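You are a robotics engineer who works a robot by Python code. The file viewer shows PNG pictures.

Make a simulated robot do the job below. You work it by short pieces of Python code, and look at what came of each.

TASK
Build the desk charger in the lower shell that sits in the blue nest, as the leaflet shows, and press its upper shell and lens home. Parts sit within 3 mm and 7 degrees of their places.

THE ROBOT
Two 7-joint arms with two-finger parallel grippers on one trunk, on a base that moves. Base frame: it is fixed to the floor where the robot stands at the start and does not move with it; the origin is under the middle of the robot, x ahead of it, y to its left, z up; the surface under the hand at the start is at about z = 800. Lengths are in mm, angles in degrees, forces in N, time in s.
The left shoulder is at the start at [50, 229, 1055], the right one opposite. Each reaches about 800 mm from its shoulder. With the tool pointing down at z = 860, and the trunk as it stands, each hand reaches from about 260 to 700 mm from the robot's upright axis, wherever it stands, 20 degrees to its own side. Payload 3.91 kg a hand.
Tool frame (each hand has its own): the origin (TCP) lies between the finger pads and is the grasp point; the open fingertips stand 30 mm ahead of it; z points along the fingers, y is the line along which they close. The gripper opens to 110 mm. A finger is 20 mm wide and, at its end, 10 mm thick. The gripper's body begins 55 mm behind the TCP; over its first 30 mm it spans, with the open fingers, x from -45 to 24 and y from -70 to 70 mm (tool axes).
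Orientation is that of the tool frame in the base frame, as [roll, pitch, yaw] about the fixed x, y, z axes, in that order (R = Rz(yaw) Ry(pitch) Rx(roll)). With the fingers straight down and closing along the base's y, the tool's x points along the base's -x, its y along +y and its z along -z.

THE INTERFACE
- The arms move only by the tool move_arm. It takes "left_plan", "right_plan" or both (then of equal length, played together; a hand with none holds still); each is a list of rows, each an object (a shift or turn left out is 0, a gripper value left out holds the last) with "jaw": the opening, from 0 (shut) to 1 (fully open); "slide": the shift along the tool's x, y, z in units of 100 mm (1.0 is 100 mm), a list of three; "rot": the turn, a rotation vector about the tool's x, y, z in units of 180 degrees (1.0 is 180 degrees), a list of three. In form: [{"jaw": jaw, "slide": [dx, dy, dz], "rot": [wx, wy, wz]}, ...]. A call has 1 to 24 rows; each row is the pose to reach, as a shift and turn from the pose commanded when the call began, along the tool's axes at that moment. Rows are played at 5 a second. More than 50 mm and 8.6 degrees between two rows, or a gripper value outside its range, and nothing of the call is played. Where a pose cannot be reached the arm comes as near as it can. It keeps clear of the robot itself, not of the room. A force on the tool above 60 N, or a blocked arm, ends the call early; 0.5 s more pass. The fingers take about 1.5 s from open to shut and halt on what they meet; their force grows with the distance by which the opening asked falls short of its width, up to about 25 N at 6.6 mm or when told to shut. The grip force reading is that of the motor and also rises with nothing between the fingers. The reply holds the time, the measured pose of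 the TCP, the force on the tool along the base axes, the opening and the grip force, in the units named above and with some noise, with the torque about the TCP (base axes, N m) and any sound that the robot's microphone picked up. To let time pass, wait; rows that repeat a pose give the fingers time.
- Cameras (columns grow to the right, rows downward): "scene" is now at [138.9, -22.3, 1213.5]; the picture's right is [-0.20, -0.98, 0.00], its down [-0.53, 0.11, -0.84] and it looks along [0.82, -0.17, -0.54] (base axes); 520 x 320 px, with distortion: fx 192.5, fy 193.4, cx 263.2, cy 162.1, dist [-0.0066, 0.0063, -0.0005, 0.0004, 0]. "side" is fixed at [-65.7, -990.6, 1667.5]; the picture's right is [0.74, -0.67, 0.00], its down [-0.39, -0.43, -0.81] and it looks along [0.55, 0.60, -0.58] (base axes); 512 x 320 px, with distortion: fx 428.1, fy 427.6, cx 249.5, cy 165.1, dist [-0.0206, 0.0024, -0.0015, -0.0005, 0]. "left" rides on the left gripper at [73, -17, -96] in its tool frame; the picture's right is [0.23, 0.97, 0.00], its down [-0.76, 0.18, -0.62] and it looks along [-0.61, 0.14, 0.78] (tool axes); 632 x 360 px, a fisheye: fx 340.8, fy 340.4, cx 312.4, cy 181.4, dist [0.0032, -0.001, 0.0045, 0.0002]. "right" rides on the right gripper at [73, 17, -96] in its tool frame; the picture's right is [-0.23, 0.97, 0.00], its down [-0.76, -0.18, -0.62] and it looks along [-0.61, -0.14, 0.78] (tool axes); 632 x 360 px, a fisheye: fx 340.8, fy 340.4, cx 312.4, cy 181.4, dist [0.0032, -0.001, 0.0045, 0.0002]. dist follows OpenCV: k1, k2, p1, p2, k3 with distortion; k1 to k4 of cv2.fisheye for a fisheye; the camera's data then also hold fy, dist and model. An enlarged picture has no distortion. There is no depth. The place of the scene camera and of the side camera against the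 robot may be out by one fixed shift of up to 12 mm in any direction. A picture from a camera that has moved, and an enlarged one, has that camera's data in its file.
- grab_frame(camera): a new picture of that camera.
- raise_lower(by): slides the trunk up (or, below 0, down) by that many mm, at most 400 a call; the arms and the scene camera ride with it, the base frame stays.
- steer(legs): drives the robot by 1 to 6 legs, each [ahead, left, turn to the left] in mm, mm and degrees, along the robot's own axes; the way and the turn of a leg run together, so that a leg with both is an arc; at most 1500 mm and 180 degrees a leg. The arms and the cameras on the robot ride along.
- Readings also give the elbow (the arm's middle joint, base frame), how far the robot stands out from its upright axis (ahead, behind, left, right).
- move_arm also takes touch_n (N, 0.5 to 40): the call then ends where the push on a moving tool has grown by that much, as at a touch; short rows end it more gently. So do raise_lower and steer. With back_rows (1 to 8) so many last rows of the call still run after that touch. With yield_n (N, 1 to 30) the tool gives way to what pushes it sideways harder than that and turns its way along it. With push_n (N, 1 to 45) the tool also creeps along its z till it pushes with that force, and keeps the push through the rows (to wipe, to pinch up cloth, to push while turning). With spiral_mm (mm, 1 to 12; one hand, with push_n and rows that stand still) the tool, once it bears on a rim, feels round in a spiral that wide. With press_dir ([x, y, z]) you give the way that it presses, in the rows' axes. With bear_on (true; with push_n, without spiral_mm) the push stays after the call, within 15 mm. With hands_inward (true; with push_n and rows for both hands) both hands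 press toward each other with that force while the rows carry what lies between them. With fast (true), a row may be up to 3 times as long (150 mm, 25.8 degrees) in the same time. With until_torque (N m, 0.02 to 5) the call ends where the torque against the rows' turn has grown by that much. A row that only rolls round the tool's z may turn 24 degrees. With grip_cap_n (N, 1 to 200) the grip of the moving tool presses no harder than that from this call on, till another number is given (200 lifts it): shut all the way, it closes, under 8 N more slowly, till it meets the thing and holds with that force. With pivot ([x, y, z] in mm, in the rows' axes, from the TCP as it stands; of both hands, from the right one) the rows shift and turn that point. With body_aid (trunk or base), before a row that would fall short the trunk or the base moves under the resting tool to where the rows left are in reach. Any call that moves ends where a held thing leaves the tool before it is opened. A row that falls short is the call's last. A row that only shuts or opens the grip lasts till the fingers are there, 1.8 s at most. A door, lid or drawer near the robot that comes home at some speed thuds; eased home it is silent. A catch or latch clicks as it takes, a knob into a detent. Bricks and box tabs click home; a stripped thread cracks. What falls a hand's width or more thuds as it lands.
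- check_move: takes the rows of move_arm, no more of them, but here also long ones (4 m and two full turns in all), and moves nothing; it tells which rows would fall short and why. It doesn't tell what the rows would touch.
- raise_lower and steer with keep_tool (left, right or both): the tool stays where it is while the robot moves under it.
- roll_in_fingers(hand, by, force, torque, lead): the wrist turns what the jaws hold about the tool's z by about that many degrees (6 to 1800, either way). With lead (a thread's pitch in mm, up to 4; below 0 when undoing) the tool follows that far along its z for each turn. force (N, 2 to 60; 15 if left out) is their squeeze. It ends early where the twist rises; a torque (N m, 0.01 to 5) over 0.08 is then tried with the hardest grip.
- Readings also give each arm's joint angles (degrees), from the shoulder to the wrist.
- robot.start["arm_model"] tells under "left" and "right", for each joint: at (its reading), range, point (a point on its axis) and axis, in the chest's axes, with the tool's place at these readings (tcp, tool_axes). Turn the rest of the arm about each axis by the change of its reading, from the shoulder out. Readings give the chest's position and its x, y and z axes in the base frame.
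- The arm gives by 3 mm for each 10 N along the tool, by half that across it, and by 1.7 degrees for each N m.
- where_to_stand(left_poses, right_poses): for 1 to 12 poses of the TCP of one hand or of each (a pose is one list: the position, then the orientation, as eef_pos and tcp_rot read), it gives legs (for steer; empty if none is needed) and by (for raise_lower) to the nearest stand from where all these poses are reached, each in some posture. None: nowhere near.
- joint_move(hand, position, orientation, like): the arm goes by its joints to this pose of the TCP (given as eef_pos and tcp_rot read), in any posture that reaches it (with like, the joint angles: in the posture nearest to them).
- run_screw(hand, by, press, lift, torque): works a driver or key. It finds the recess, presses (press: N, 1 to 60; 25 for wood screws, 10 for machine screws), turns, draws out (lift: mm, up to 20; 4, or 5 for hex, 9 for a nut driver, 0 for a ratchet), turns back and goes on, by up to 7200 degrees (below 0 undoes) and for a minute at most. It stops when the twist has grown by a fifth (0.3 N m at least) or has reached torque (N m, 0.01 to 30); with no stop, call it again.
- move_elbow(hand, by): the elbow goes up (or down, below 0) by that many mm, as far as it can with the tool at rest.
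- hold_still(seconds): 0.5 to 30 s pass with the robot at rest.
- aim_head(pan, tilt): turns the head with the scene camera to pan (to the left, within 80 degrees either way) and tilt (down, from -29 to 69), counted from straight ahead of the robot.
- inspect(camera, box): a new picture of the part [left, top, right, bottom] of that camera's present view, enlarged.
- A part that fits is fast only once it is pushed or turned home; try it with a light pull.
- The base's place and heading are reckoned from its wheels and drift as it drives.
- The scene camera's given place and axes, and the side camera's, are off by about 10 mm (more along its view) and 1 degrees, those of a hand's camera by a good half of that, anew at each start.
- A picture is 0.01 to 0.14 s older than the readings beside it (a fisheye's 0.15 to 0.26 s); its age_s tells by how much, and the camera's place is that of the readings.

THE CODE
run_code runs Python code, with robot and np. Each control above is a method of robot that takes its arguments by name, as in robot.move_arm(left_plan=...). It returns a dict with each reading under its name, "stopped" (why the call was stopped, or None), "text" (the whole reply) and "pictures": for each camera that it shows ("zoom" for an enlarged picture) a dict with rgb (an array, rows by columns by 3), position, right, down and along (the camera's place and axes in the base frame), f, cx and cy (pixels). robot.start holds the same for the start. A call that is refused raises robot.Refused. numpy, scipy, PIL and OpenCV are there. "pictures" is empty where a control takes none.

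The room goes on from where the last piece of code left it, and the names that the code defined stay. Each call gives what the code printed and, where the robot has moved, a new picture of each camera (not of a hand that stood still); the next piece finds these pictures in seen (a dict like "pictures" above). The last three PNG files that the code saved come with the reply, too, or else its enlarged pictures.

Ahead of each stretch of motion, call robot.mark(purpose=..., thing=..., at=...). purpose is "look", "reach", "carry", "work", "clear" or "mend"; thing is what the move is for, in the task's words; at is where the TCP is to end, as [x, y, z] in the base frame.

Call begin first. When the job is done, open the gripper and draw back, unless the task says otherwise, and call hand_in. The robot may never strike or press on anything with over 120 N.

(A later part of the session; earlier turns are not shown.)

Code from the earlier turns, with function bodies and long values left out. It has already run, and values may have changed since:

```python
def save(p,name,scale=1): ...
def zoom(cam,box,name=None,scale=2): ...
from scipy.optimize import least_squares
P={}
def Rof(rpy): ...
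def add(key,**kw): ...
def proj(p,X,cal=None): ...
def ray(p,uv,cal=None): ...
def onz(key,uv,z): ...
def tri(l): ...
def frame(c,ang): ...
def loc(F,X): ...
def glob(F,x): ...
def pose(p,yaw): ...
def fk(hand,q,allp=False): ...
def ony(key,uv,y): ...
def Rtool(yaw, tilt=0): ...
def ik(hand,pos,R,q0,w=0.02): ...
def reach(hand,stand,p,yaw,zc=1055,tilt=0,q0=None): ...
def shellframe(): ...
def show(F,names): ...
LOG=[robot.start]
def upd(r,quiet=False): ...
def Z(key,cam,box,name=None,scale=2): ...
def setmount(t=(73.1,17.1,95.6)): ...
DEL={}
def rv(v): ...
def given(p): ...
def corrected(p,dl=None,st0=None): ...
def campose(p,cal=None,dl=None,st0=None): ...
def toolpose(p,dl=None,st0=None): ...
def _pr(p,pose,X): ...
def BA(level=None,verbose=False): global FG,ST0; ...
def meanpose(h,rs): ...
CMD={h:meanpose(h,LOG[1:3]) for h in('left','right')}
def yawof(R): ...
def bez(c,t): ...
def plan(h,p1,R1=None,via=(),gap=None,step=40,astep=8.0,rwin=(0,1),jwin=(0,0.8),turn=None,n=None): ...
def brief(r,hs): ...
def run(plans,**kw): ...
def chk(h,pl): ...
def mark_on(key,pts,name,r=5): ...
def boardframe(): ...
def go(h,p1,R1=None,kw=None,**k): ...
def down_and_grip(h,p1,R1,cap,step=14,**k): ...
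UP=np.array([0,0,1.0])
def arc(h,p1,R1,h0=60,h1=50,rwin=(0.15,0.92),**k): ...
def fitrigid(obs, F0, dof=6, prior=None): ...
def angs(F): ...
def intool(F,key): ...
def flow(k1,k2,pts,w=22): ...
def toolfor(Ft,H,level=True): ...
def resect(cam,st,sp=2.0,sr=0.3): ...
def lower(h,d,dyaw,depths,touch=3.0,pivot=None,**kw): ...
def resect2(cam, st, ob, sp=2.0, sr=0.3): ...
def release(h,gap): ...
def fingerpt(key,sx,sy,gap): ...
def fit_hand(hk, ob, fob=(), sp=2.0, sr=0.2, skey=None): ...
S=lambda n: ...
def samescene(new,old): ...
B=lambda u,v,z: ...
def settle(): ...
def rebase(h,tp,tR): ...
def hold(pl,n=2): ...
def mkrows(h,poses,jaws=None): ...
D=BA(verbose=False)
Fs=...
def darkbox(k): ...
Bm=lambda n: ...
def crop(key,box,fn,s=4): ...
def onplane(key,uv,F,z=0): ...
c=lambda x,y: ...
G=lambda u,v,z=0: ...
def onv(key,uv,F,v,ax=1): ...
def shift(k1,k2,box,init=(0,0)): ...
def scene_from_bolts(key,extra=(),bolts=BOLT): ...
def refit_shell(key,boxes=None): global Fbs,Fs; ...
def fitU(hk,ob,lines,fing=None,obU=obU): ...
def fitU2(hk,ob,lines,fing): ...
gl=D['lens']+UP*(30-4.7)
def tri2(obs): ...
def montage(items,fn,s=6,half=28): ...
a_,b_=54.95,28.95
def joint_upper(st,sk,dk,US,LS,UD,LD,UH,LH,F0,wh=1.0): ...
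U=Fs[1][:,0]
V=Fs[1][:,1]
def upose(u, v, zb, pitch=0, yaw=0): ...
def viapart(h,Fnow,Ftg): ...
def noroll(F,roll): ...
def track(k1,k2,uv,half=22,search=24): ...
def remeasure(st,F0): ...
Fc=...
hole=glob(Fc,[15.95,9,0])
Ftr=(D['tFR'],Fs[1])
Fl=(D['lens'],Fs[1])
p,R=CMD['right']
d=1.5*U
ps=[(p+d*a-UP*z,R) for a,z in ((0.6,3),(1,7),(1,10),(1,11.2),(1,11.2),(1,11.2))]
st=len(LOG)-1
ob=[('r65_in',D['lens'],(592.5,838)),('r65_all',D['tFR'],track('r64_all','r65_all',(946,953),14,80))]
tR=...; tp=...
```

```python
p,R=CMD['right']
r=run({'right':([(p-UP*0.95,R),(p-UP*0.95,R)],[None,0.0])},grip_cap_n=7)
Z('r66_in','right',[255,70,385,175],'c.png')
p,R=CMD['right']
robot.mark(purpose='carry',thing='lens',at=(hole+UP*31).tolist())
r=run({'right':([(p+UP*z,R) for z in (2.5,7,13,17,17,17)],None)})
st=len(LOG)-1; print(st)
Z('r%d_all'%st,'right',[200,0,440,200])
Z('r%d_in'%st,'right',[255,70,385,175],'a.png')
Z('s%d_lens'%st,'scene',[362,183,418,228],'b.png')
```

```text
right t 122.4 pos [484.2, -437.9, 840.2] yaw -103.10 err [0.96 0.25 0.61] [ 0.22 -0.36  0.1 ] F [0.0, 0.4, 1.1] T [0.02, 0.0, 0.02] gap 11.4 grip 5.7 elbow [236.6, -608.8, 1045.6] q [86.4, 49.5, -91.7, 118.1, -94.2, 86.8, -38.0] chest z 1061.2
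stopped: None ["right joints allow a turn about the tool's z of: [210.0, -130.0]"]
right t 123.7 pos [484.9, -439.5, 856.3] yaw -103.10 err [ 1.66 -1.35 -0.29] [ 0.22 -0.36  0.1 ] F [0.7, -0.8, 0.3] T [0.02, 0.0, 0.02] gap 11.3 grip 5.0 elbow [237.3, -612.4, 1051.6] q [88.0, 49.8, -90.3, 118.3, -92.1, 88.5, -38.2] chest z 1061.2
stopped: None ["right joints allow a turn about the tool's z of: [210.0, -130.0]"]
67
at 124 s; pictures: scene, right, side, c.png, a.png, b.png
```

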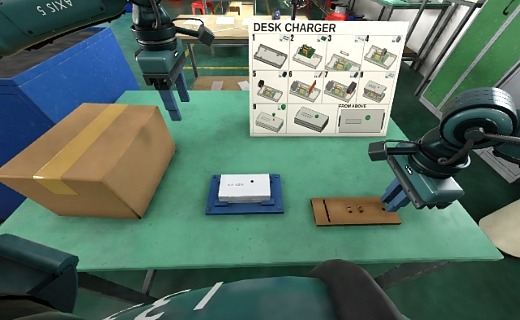

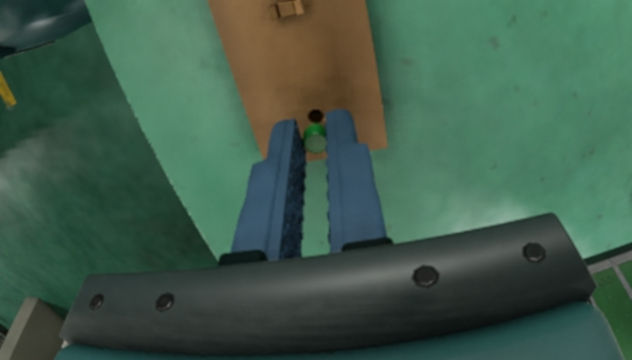

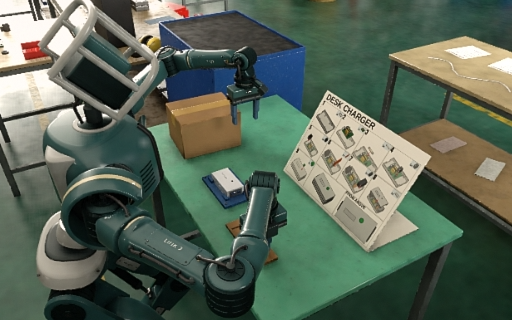

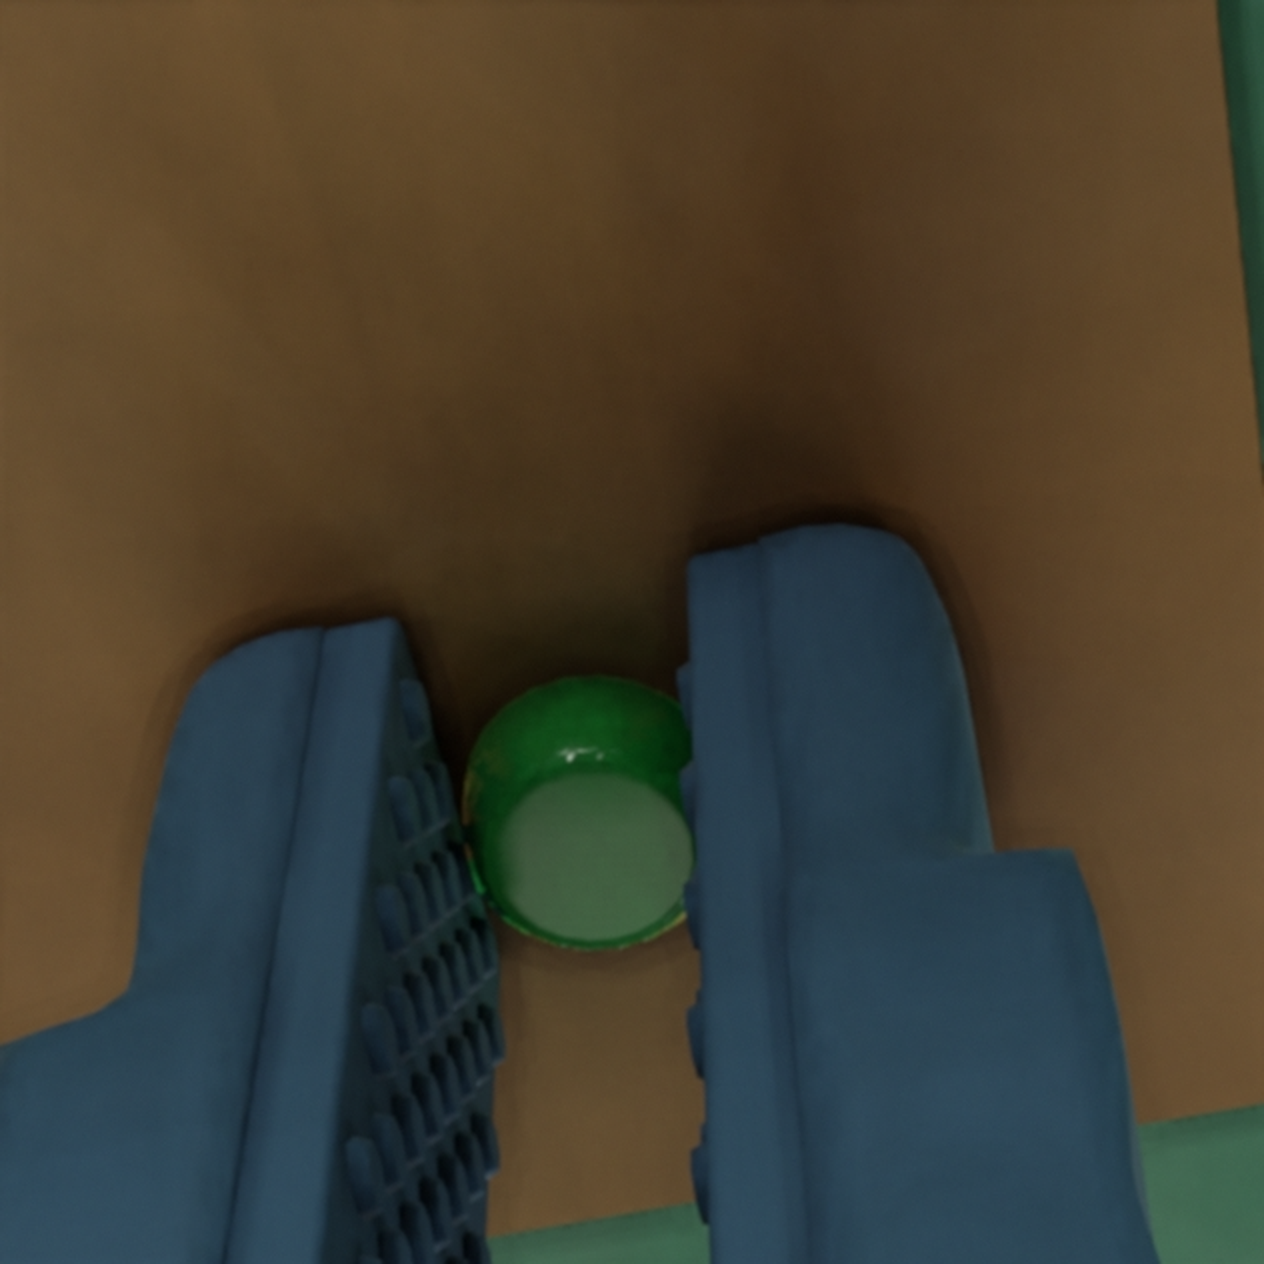

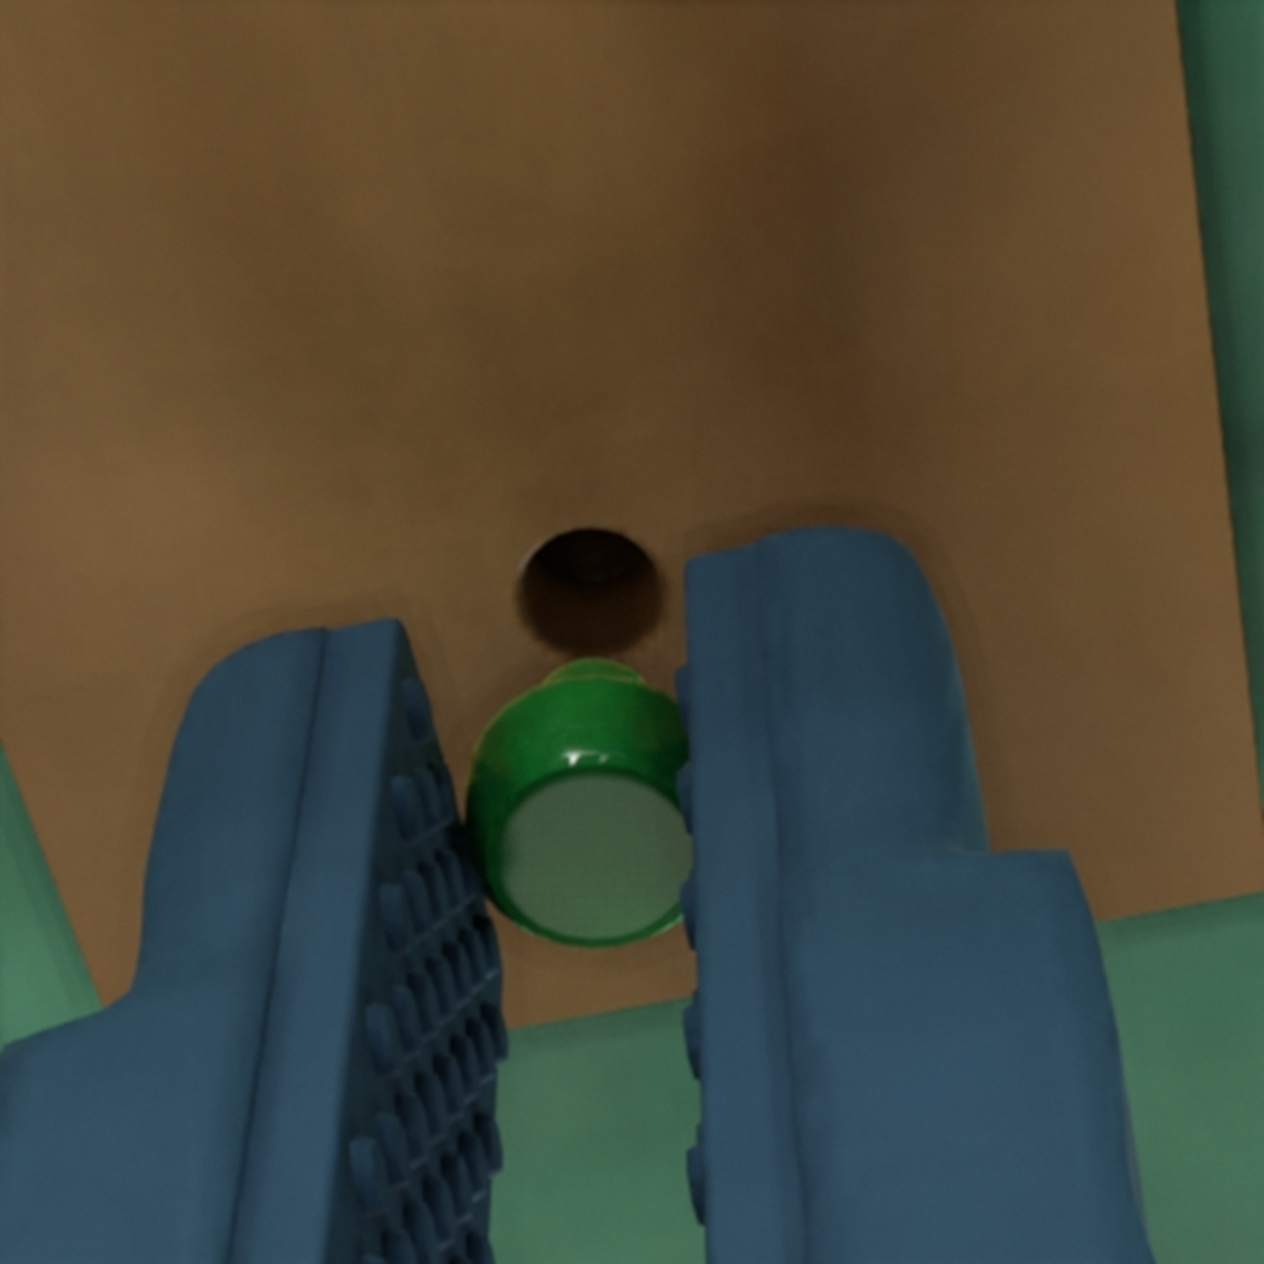

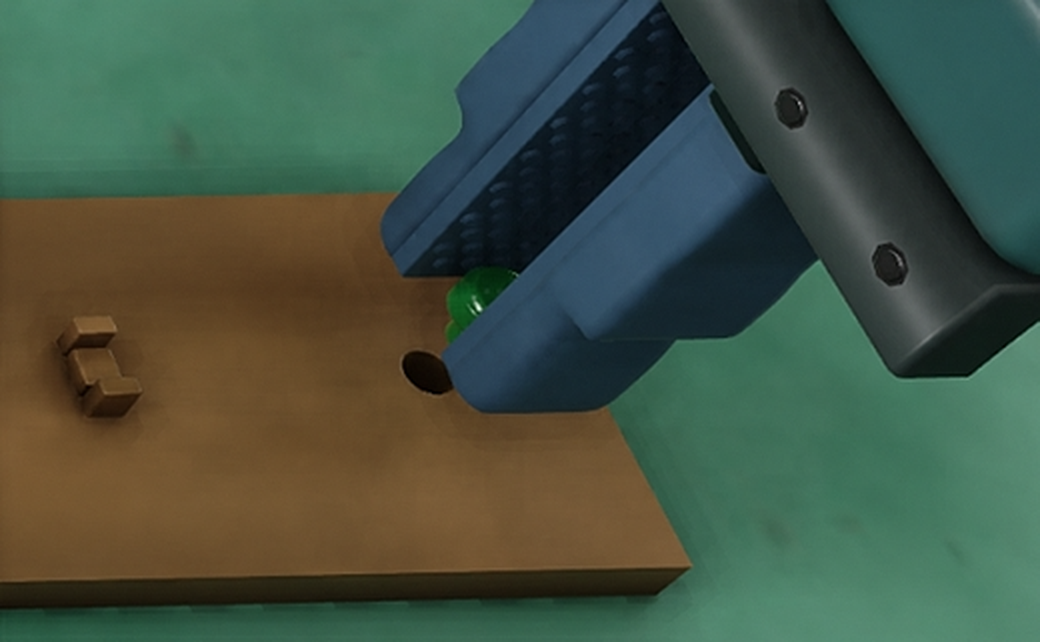

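```python
tp,tR=toolpose(P['r67_in'])
HL=onplane('r67_in',(599.5,857),(tp,tR),25.05); print('lens top in tool',HL)
for uv,z in [((503,860),25.05),((598,773),25.05),((600,940),25.05),((590,680),30.85),((592,657),38),((592,657),39),((592,657),40)]: print(onplane('r67_in',uv,(tp,tR),z)-[HL[0],HL[1],0])
Rt=Rtool(-103.1); pt=hole+UP*(4+9+5.8)-Rt@HL; print(pt)
p0=CMD['right'][0]
pl=plan('right',pt+UP*6,Rt,via=[p0+UP*50,pt+UP*40,pt+UP*30],step=38)
pl=(pl[0]+[(pt+UP*2,Rt),(pt,Rt)],None)
for p,R in pl[0]: print(loc(Fc,p)-[0,0,40])
t=robot.check_move(right_plan=mkrows('right',*pl))['text']; print(t)
if t.startswith('every row'):
    r=run({'right':hold(pl,3)})
    st=len(LOG)-1; print(st)
    Z('r%d_in'%st,'right',[255,70,385,175],'a.png')
    Z('s%d_nest'%st,'scene',[215,163,280,208],'b.png')
    Z('r%d_all'%st,'right',[200,0,440,200],'c.png')
```

```text
lens top in tool [-1.63  0.19 25.05]
[ 0.79 -4.31 25.05]
[ 4.29  0.89 25.05]
[-4.39 -0.96 25.05]
[ 5.81  0.82 30.85]
[ 3.17  0.26 38.  ]
[ 2.65  0.13 39.  ]
[ 2.12  0.   40.  ]
[ 606.71 -169.78  883.14]
[294.77 -49.04  -8.77]
[273.56 -44.67   2.27]
[245.54 -38.89  11.06]
[213.07 -32.19  18.2 ]
[177.95 -24.95  23.88]
[141.86 -17.5   28.13]
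[106.4  -10.19  30.84]
[73.19 -3.34 31.81]
[43.91  2.71 30.47]
[20.89  7.45 24.58]
[14.32  8.81  9.85]
[14.32  8.81  5.85]
[14.32  8.81  3.85]
every row is in reach
right t 127.0 pos [607.4, -170.4, 885.6] yaw -103.10 err [ 0.69 -0.62  2.46] [ 0.22 -0.36 -0.  ] F [-1.0, -0.2, -0.4] T [-0.01, 0.0, 0.0] gap 11.3 grip 5.7 elbow [448.6, -426.2, 1078.0] q [92.8, -4.1, -90.2, 88.0, -87.4, 89.3, -14.6] chest z 1061.0
stopped: None ["right joints allow a turn about the tool's z of: [190.0, -150.0]"]
68
at 127 s; pictures: scene, right, side, a.png, b.png, c.png
```

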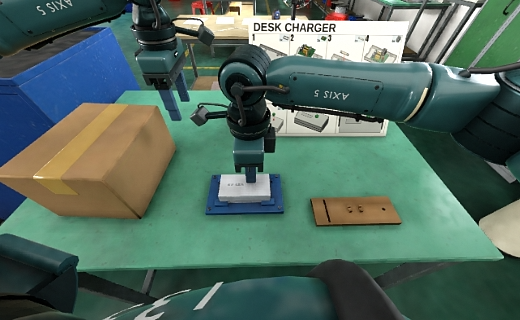

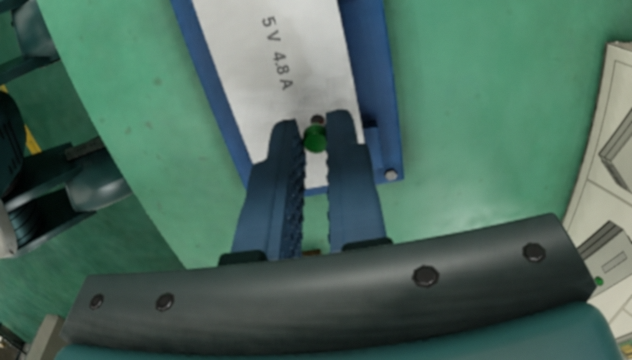

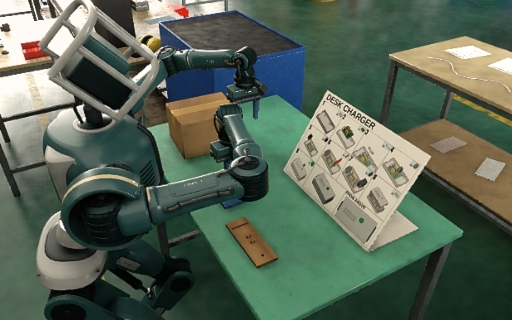

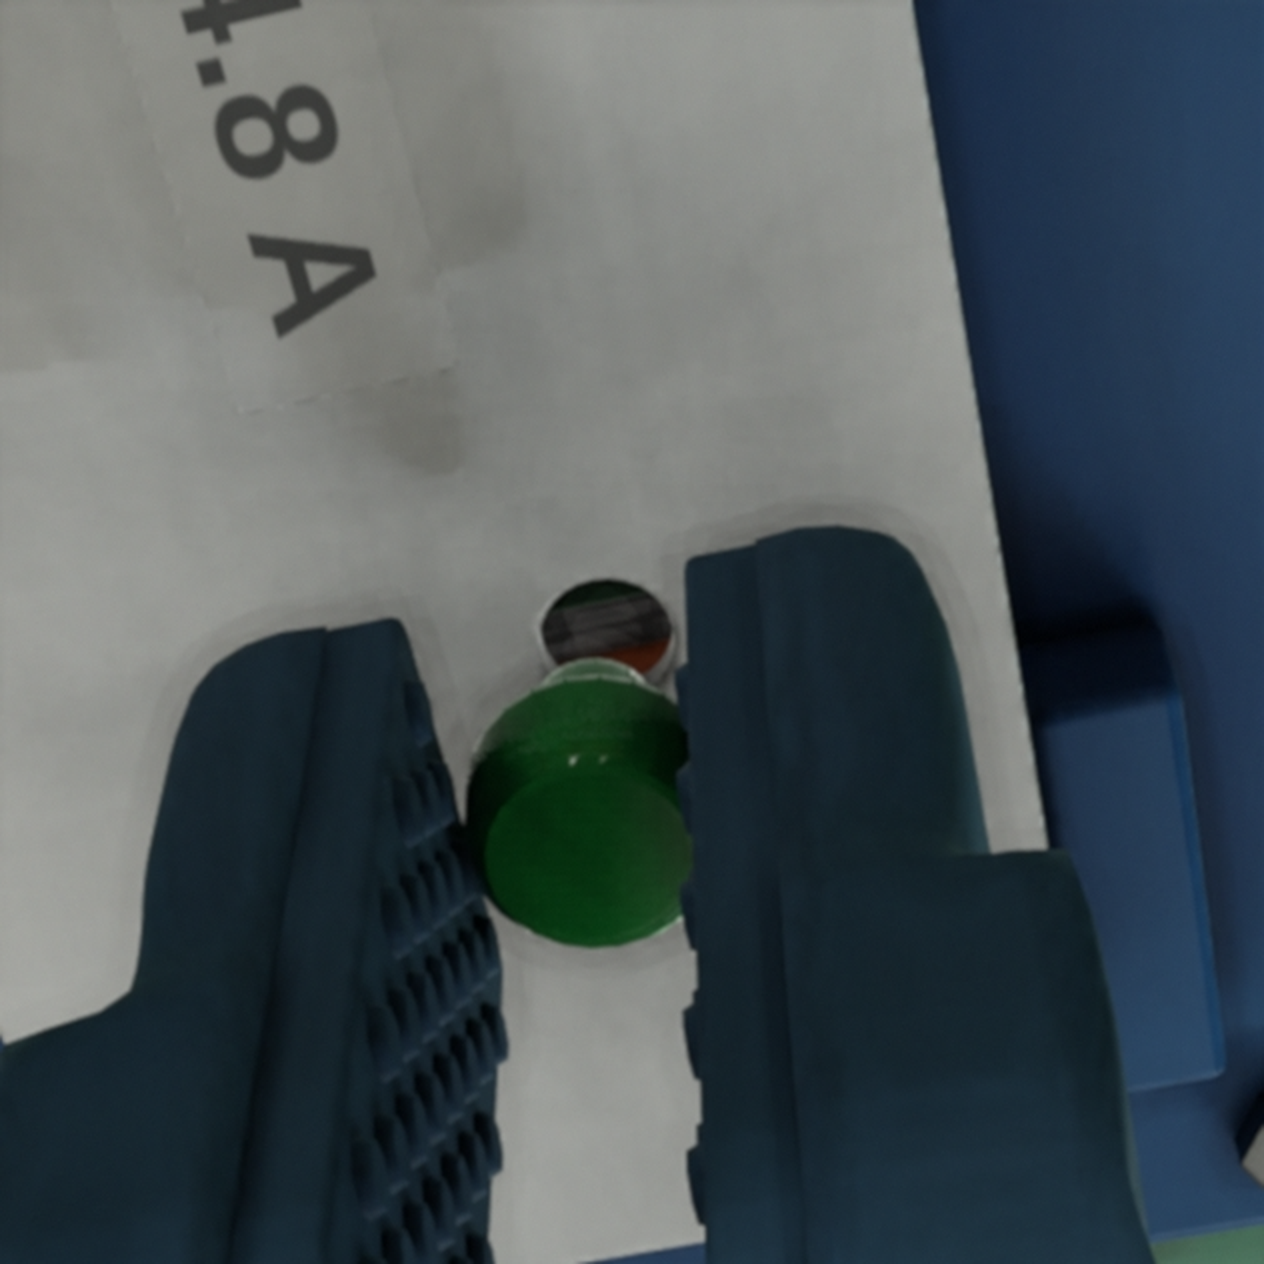

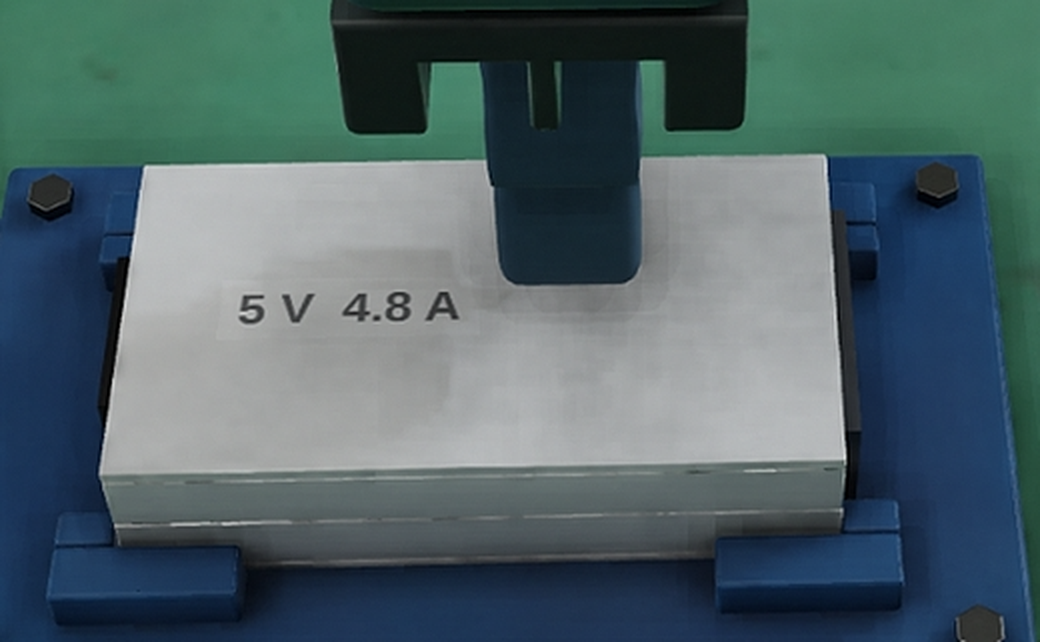

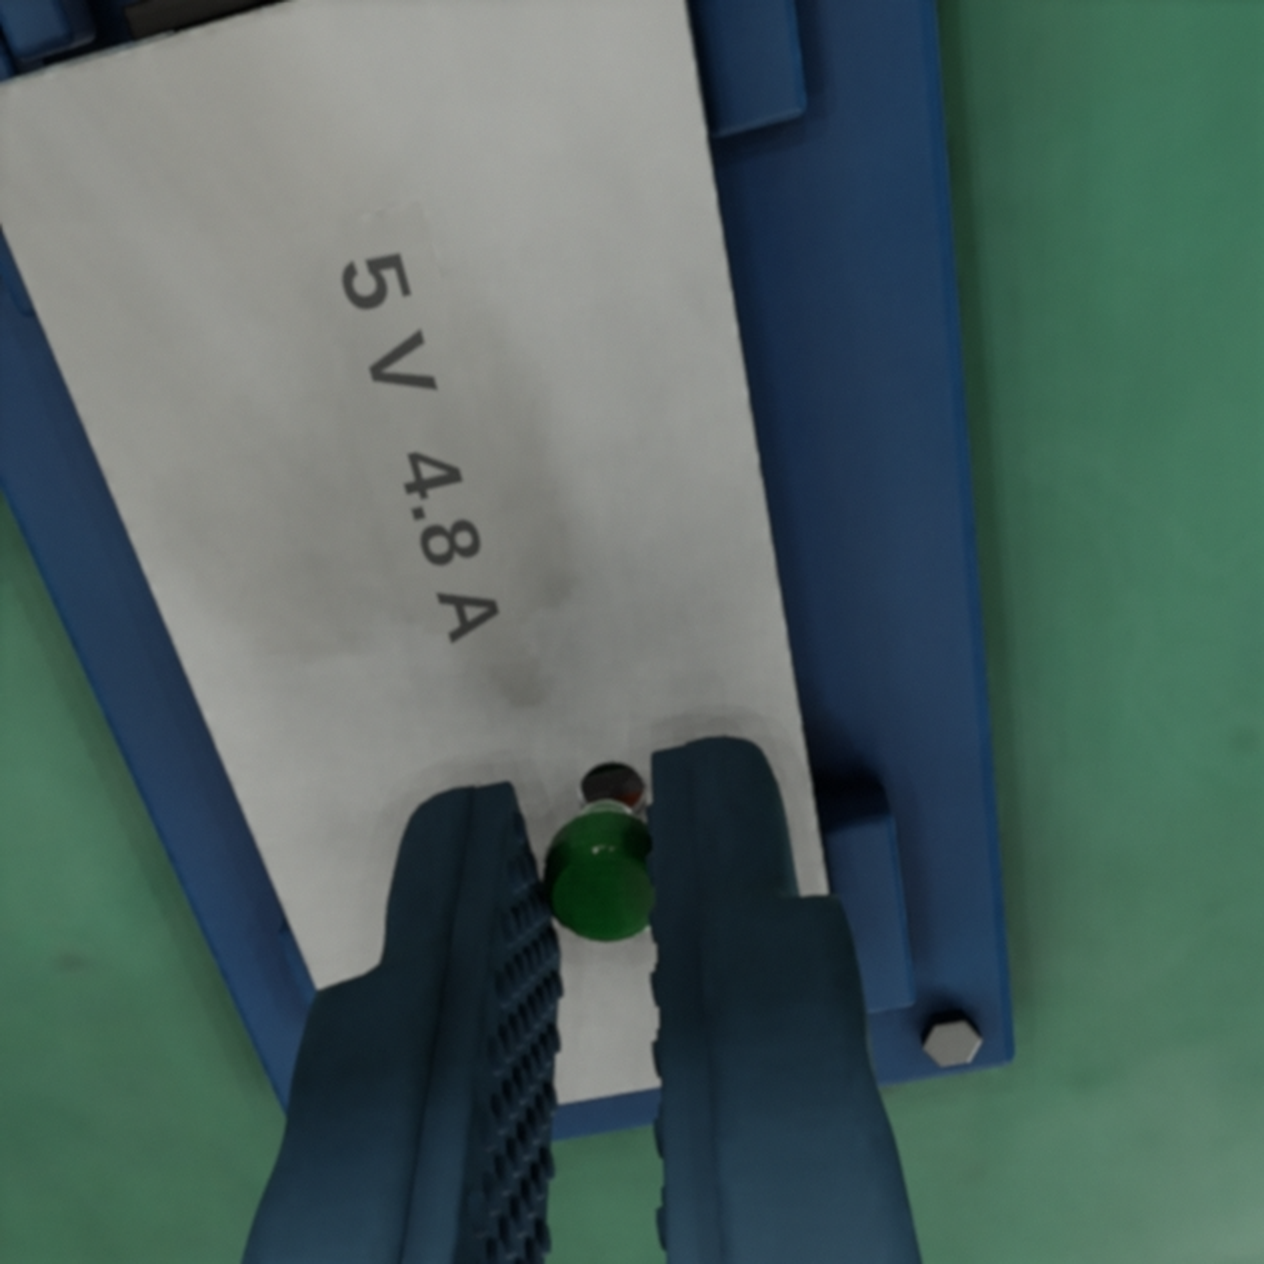

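```python
samescene('s68_nest','s64_nest')
print([np.round(track('s64_nest','s68_nest',uv,16,8)-uv,1) for uv in [(51,193),(937,180),(144,166),(844,460)]])
def fitL(st,lines,pts,fing,gap):
    key=('right',st)
    def f(x):
        DEL[key]=x; tp,tR=toolpose(P['r%d_in'%st])
        r=[(proj(P[k],X)-np.array(uv))/s for k,X,uv,s in pts]
        r.append(np.array([onplane(k,uv,Fc,0)[ax]-v for k,uv,ax,v in lines])/0.18)
        if fing: r.append((proj(P[fing[0]],tp+tR@np.array([0,-gap/2-10,30]))-np.array(fing[1]))/1.5)
        return np.concatenate(r+[x[:3]/2.5,x[3:]/0.2])
    s=least_squares(f,np.zeros(6)); f(s.x); print(s.x,np.round(s.fun,1)); tp,tR=toolpose(P['r%d_in'%st])
    print('tcp',loc(Fc,tp),angs((tp,tR)),'lens top',loc(Fc,tp+tR@HL),'stem tip',loc(Fc,tp+tR@(HL+[0,0,14.5])))
    return tp,tR
A='r68_all'
lines=[(A,(686,5),1,b_),(A,(828,890),1,b_),(A,(2,228),1,-b_),(A,(315,988),1,-b_),(A,(5,82),0,-a_),(A,(560,1103),0,a_),(A,(655,1088),0,a_),('r68_in',(913,5),1,b_),('r68_in',(1047,845),1,b_)]
pts=[('r68_in',hole,(607,638),2.5),(A,D['bFR'],(951,1042),2)]
for fing in (None,('s68_nest',(571,284.8))): tp,tR=fitL(68,lines,pts,fing,11.3)
for uv in [(537,640),(677,634),(606,578)]: print(onplane('r68_in',uv,Fc))
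crop('r68_in',(500,550,720,720),'a.png',5); crop('s68_nest',(470,170,670,310),'b.png',5)
```

```text
[array([ 0.3, -1.5]), array([ 0.3, -1.6]), array([ 0.1, -0.8]), array([ 0.1, -0.5])]
[-0.88 -0.17  0.04 -0.02 -0.08  0.04] [-0.3  0.3  0.9  0.2 -0.3  0.3  0.1 -0.3  0.1 -0.4  0.8  0.1  0.3 -0.4 -0.1  0.  -0.1 -0.4  0.2]
tcp [14.75  8.2  45.27] [179.57  -0.3   76.98] lens top [16.25  8.59 20.22] stem tip [16.17  8.7   5.72]
[-0.87 -0.19  0.05  0.   -0.07  0.04] [-0.4  0.3  0.9  0.3 -0.3  0.4  0.  -0.3  0.1 -0.4  0.9  0.1  0.3 -0.2  0.2 -0.3 -0.1  0.   0.  -0.4  0.2]
tcp [14.77  8.22 45.28] [179.58  -0.32  76.98] lens top [16.26  8.6  20.23] stem tip [16.18  8.7   5.73]
[15.26  5.59  0.  ]
[16.48 12.53  0.  ]
[12.68  9.72  0.  ]
at 127 s; pictures: a.png, b.png
```

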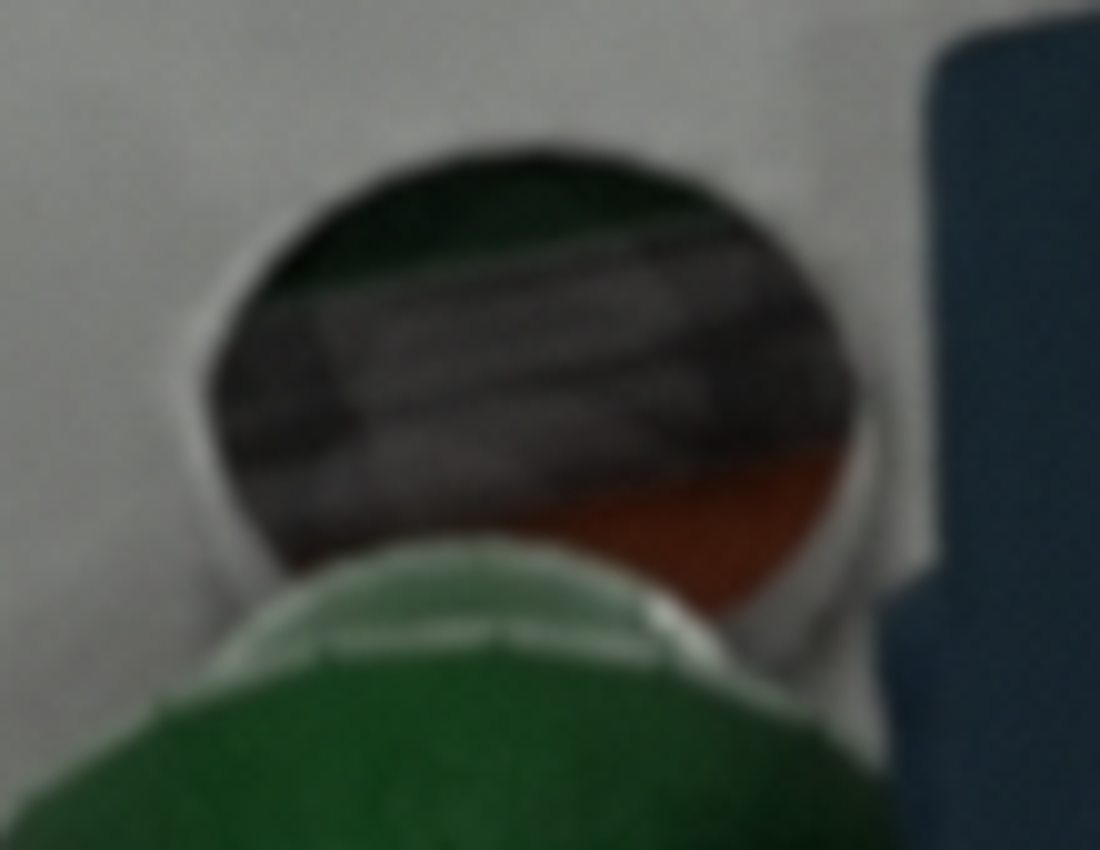

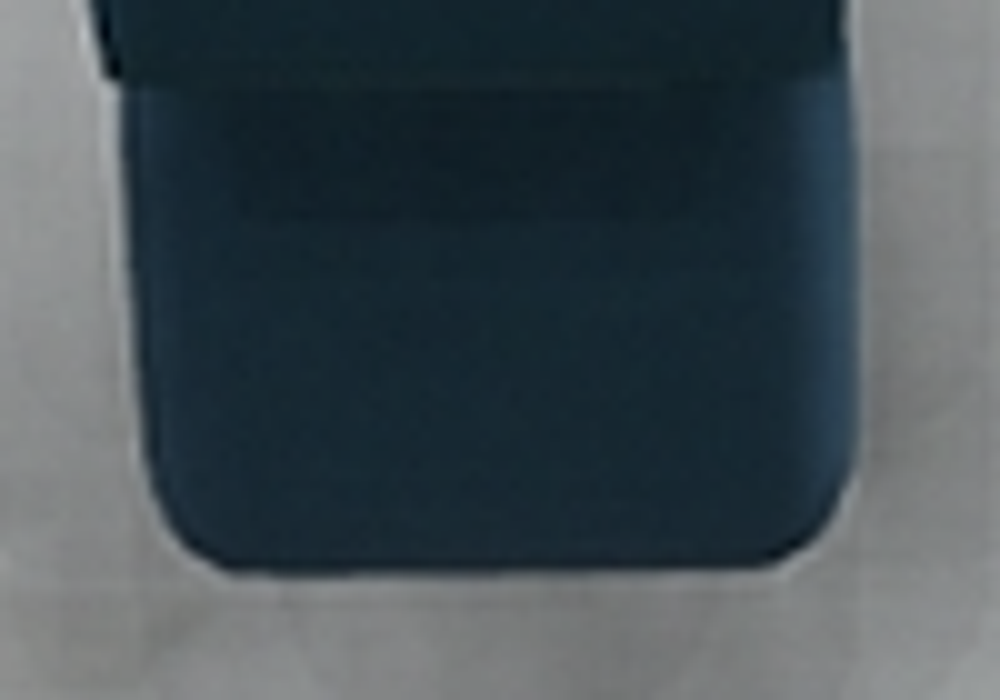

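```python
d=-0.3*U+0.3*V
r=lower('right',d[:2],0,[1.5,3.5,5,5,5,5],touch=2.0)
st=len(LOG)-1; print(st); A='r%d_all'%st; I='r%d_in'%st; sk='s%d_nest'%st
Z(I,'right',[255,70,385,175],'a.png')
Z(sk,'scene',[215,163,280,208],'b.png')
Z(A,'right',[200,0,440,200],'c.png')
```

```text
right t 128.4 pos [606.6, -170.6, 880.5] yaw -103.10 err [-0.47 -1.05  2.36] [ 0.22 -0.36 -0.  ] F [0.1, 0.6, 0.4] T [0.0, -0.02, -0.01] gap 11.3 grip 5.0 elbow [447.6, -426.4, 1071.9] q [92.5, -4.1, -90.6, 88.0, -87.8, 89.0, -14.6] chest z 1061.0
stopped: None ["right joints allow a turn about the tool's z of: [190.0, -150.0]"]
69
at 128 s; pictures: scene, right, side, a.png, b.png, c.png
```

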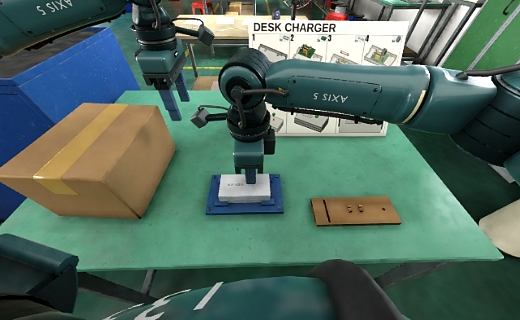

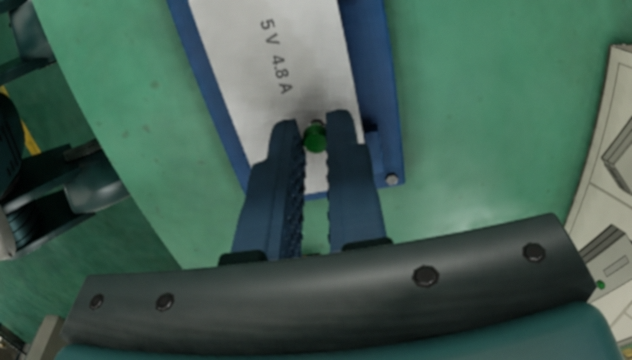

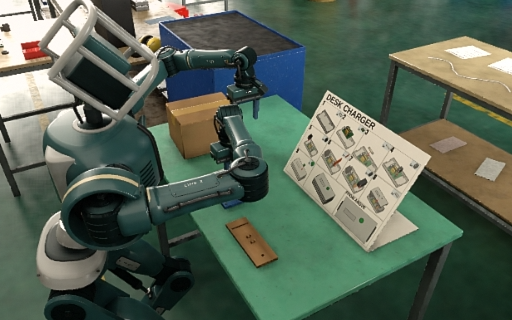

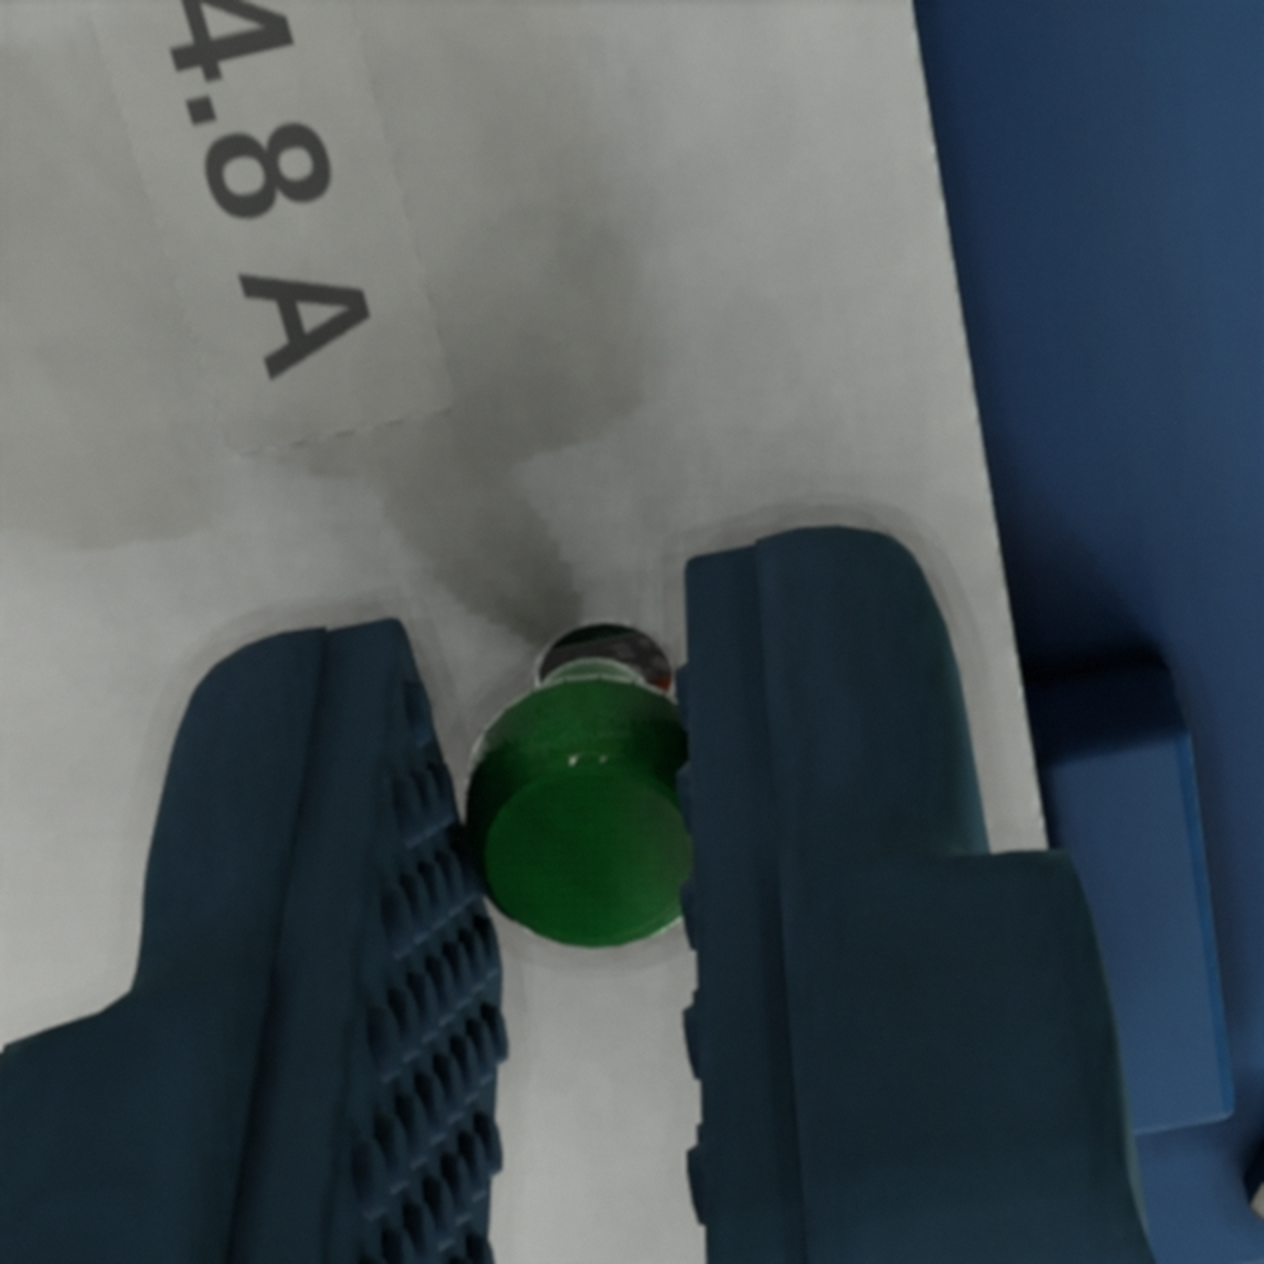

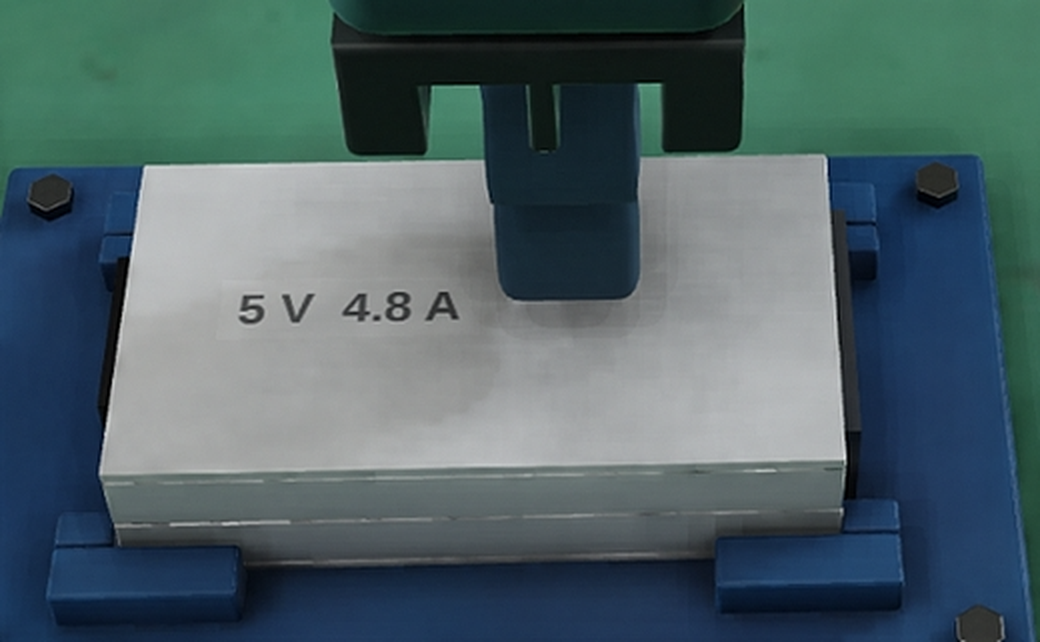

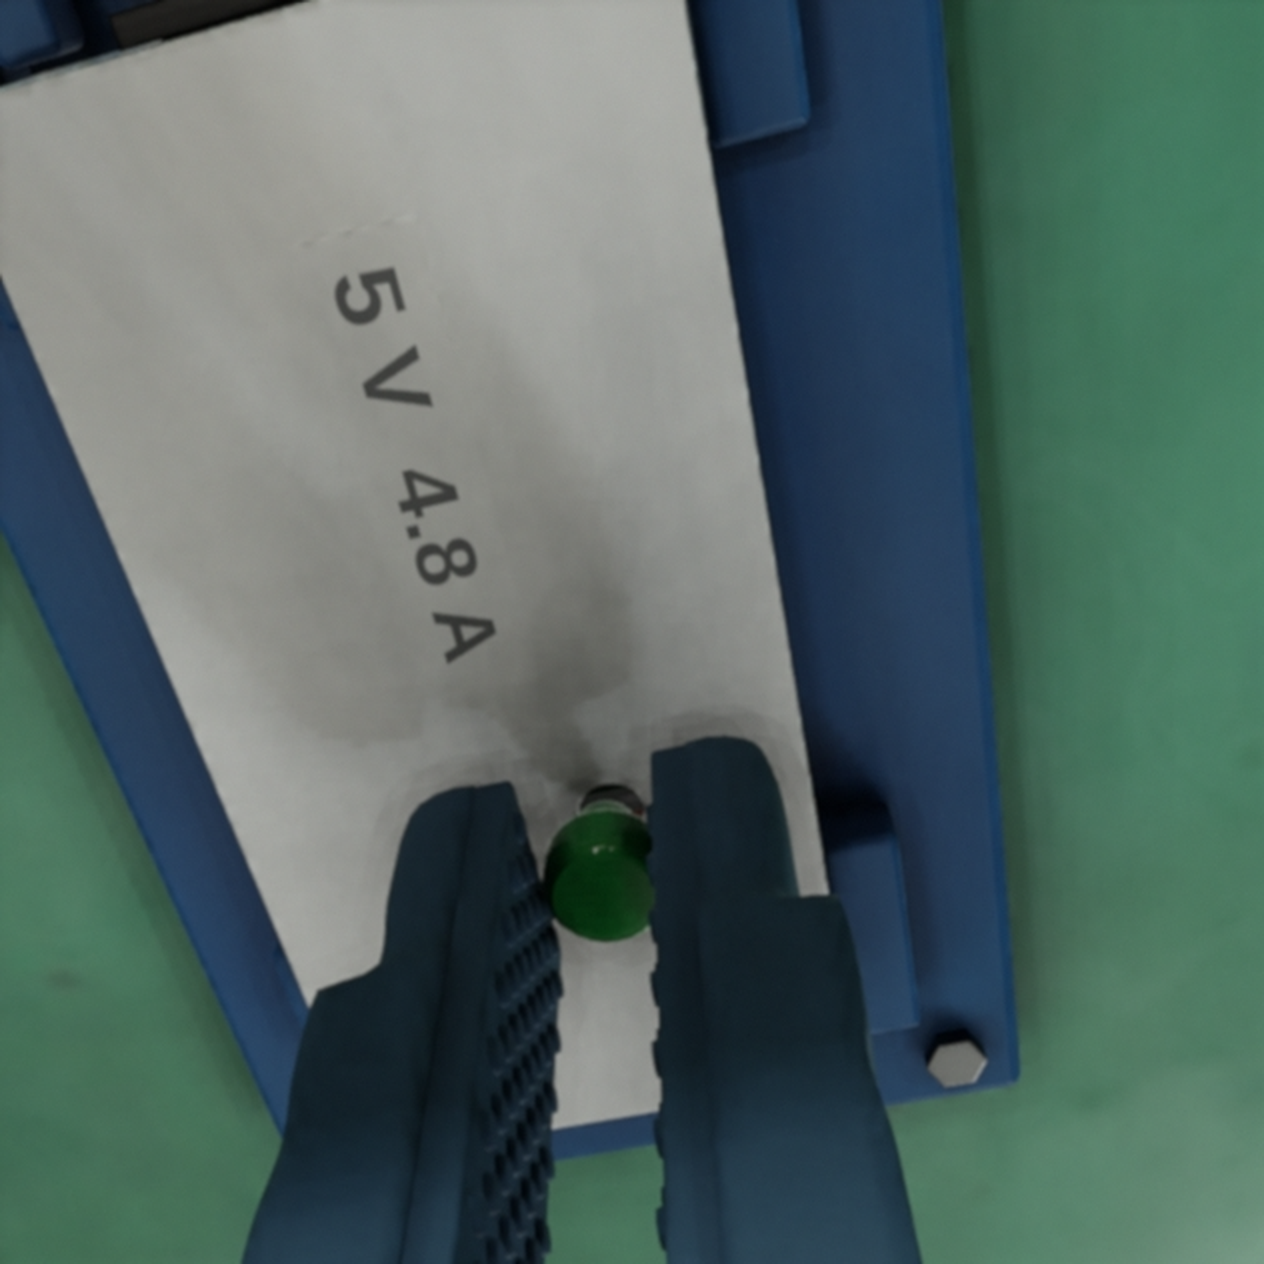

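```python
samescene('s69_nest','s68_nest')
LBL={k:glob(Fc,onplane(p,uv,Fc)) for k,(p,uv) in dict(dot=('r68_in',(211.5,73)),A=('r68_in',(325,276)),five=('r68_all',(376,282))).items()}
pts=[('r69_in',LBL['dot'],track('r68_in','r69_in',(211.5,73),24,60),1.5),('r69_in',LBL['A'],track('r68_in','r69_in',(325,276),60,60),1.5),(A,LBL['five'],track('r68_all',A,(376,282),44,40),1.2),(A,D['bFR'],(957,1063),2),('r69_in',hole,(604.5,684),2.5)]
print(pts)
lines=[(A,(686,5),1,b_),(A,(828,890),1,b_),(A,(2,276),1,-b_),(A,(308,1008),1,-b_),(A,(5,89),0,-a_),(A,(558,1129),0,a_),(A,(654,1113),0,a_),('r69_in',(913,5),1,b_),('r69_in',(1047,845),1,b_)]
sf=track('s68_nest','s69_nest',(570,270),80,24)-(570,270); print(sf)
tp,tR=fitL(69,lines,pts,('s69_nest',np.array([571,284.8])+sf),11.3)
crop('r69_in',(500,590,720,760),'a.png',5)
```

```text
[('r69_in', array([ 602.75, -138.24,  839.29]), array([201.58, 111.03]), 1.5), ('r69_in', array([ 602.82, -148.71,  839.29]), array([317.7 , 316.84]), 1.5), ('r69_all', array([ 609.17, -119.92,  839.29]), array([369.55, 296.65]), 1.2), ('r69_all', array([ 626.13, -237.26,  814.45]), (957, 1063), 2), ('r69_in', array([ 606.53, -171.41,  839.29]), (604.5, 684), 2.5)]
[-1.29 15.79]
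[-1.    0.22  1.17  0.13 -0.08  0.05] [-0.   0.1  0.1  0.2  0.   0.1  0.7  0.5  0.3  0.2 -0.2  0.3  0.5 -0.1  0.5  0.5  0.7  0.1  0.2  0.   0.2 -0.4  0.1  0.5  0.6 -0.4  0.3]
tcp [14.54  8.39 41.08] [179.66  -0.4   76.96] lens top [16.    8.73 16.02] stem tip [15.9   8.82  1.52]
at 128 s; pictures: a.png
```

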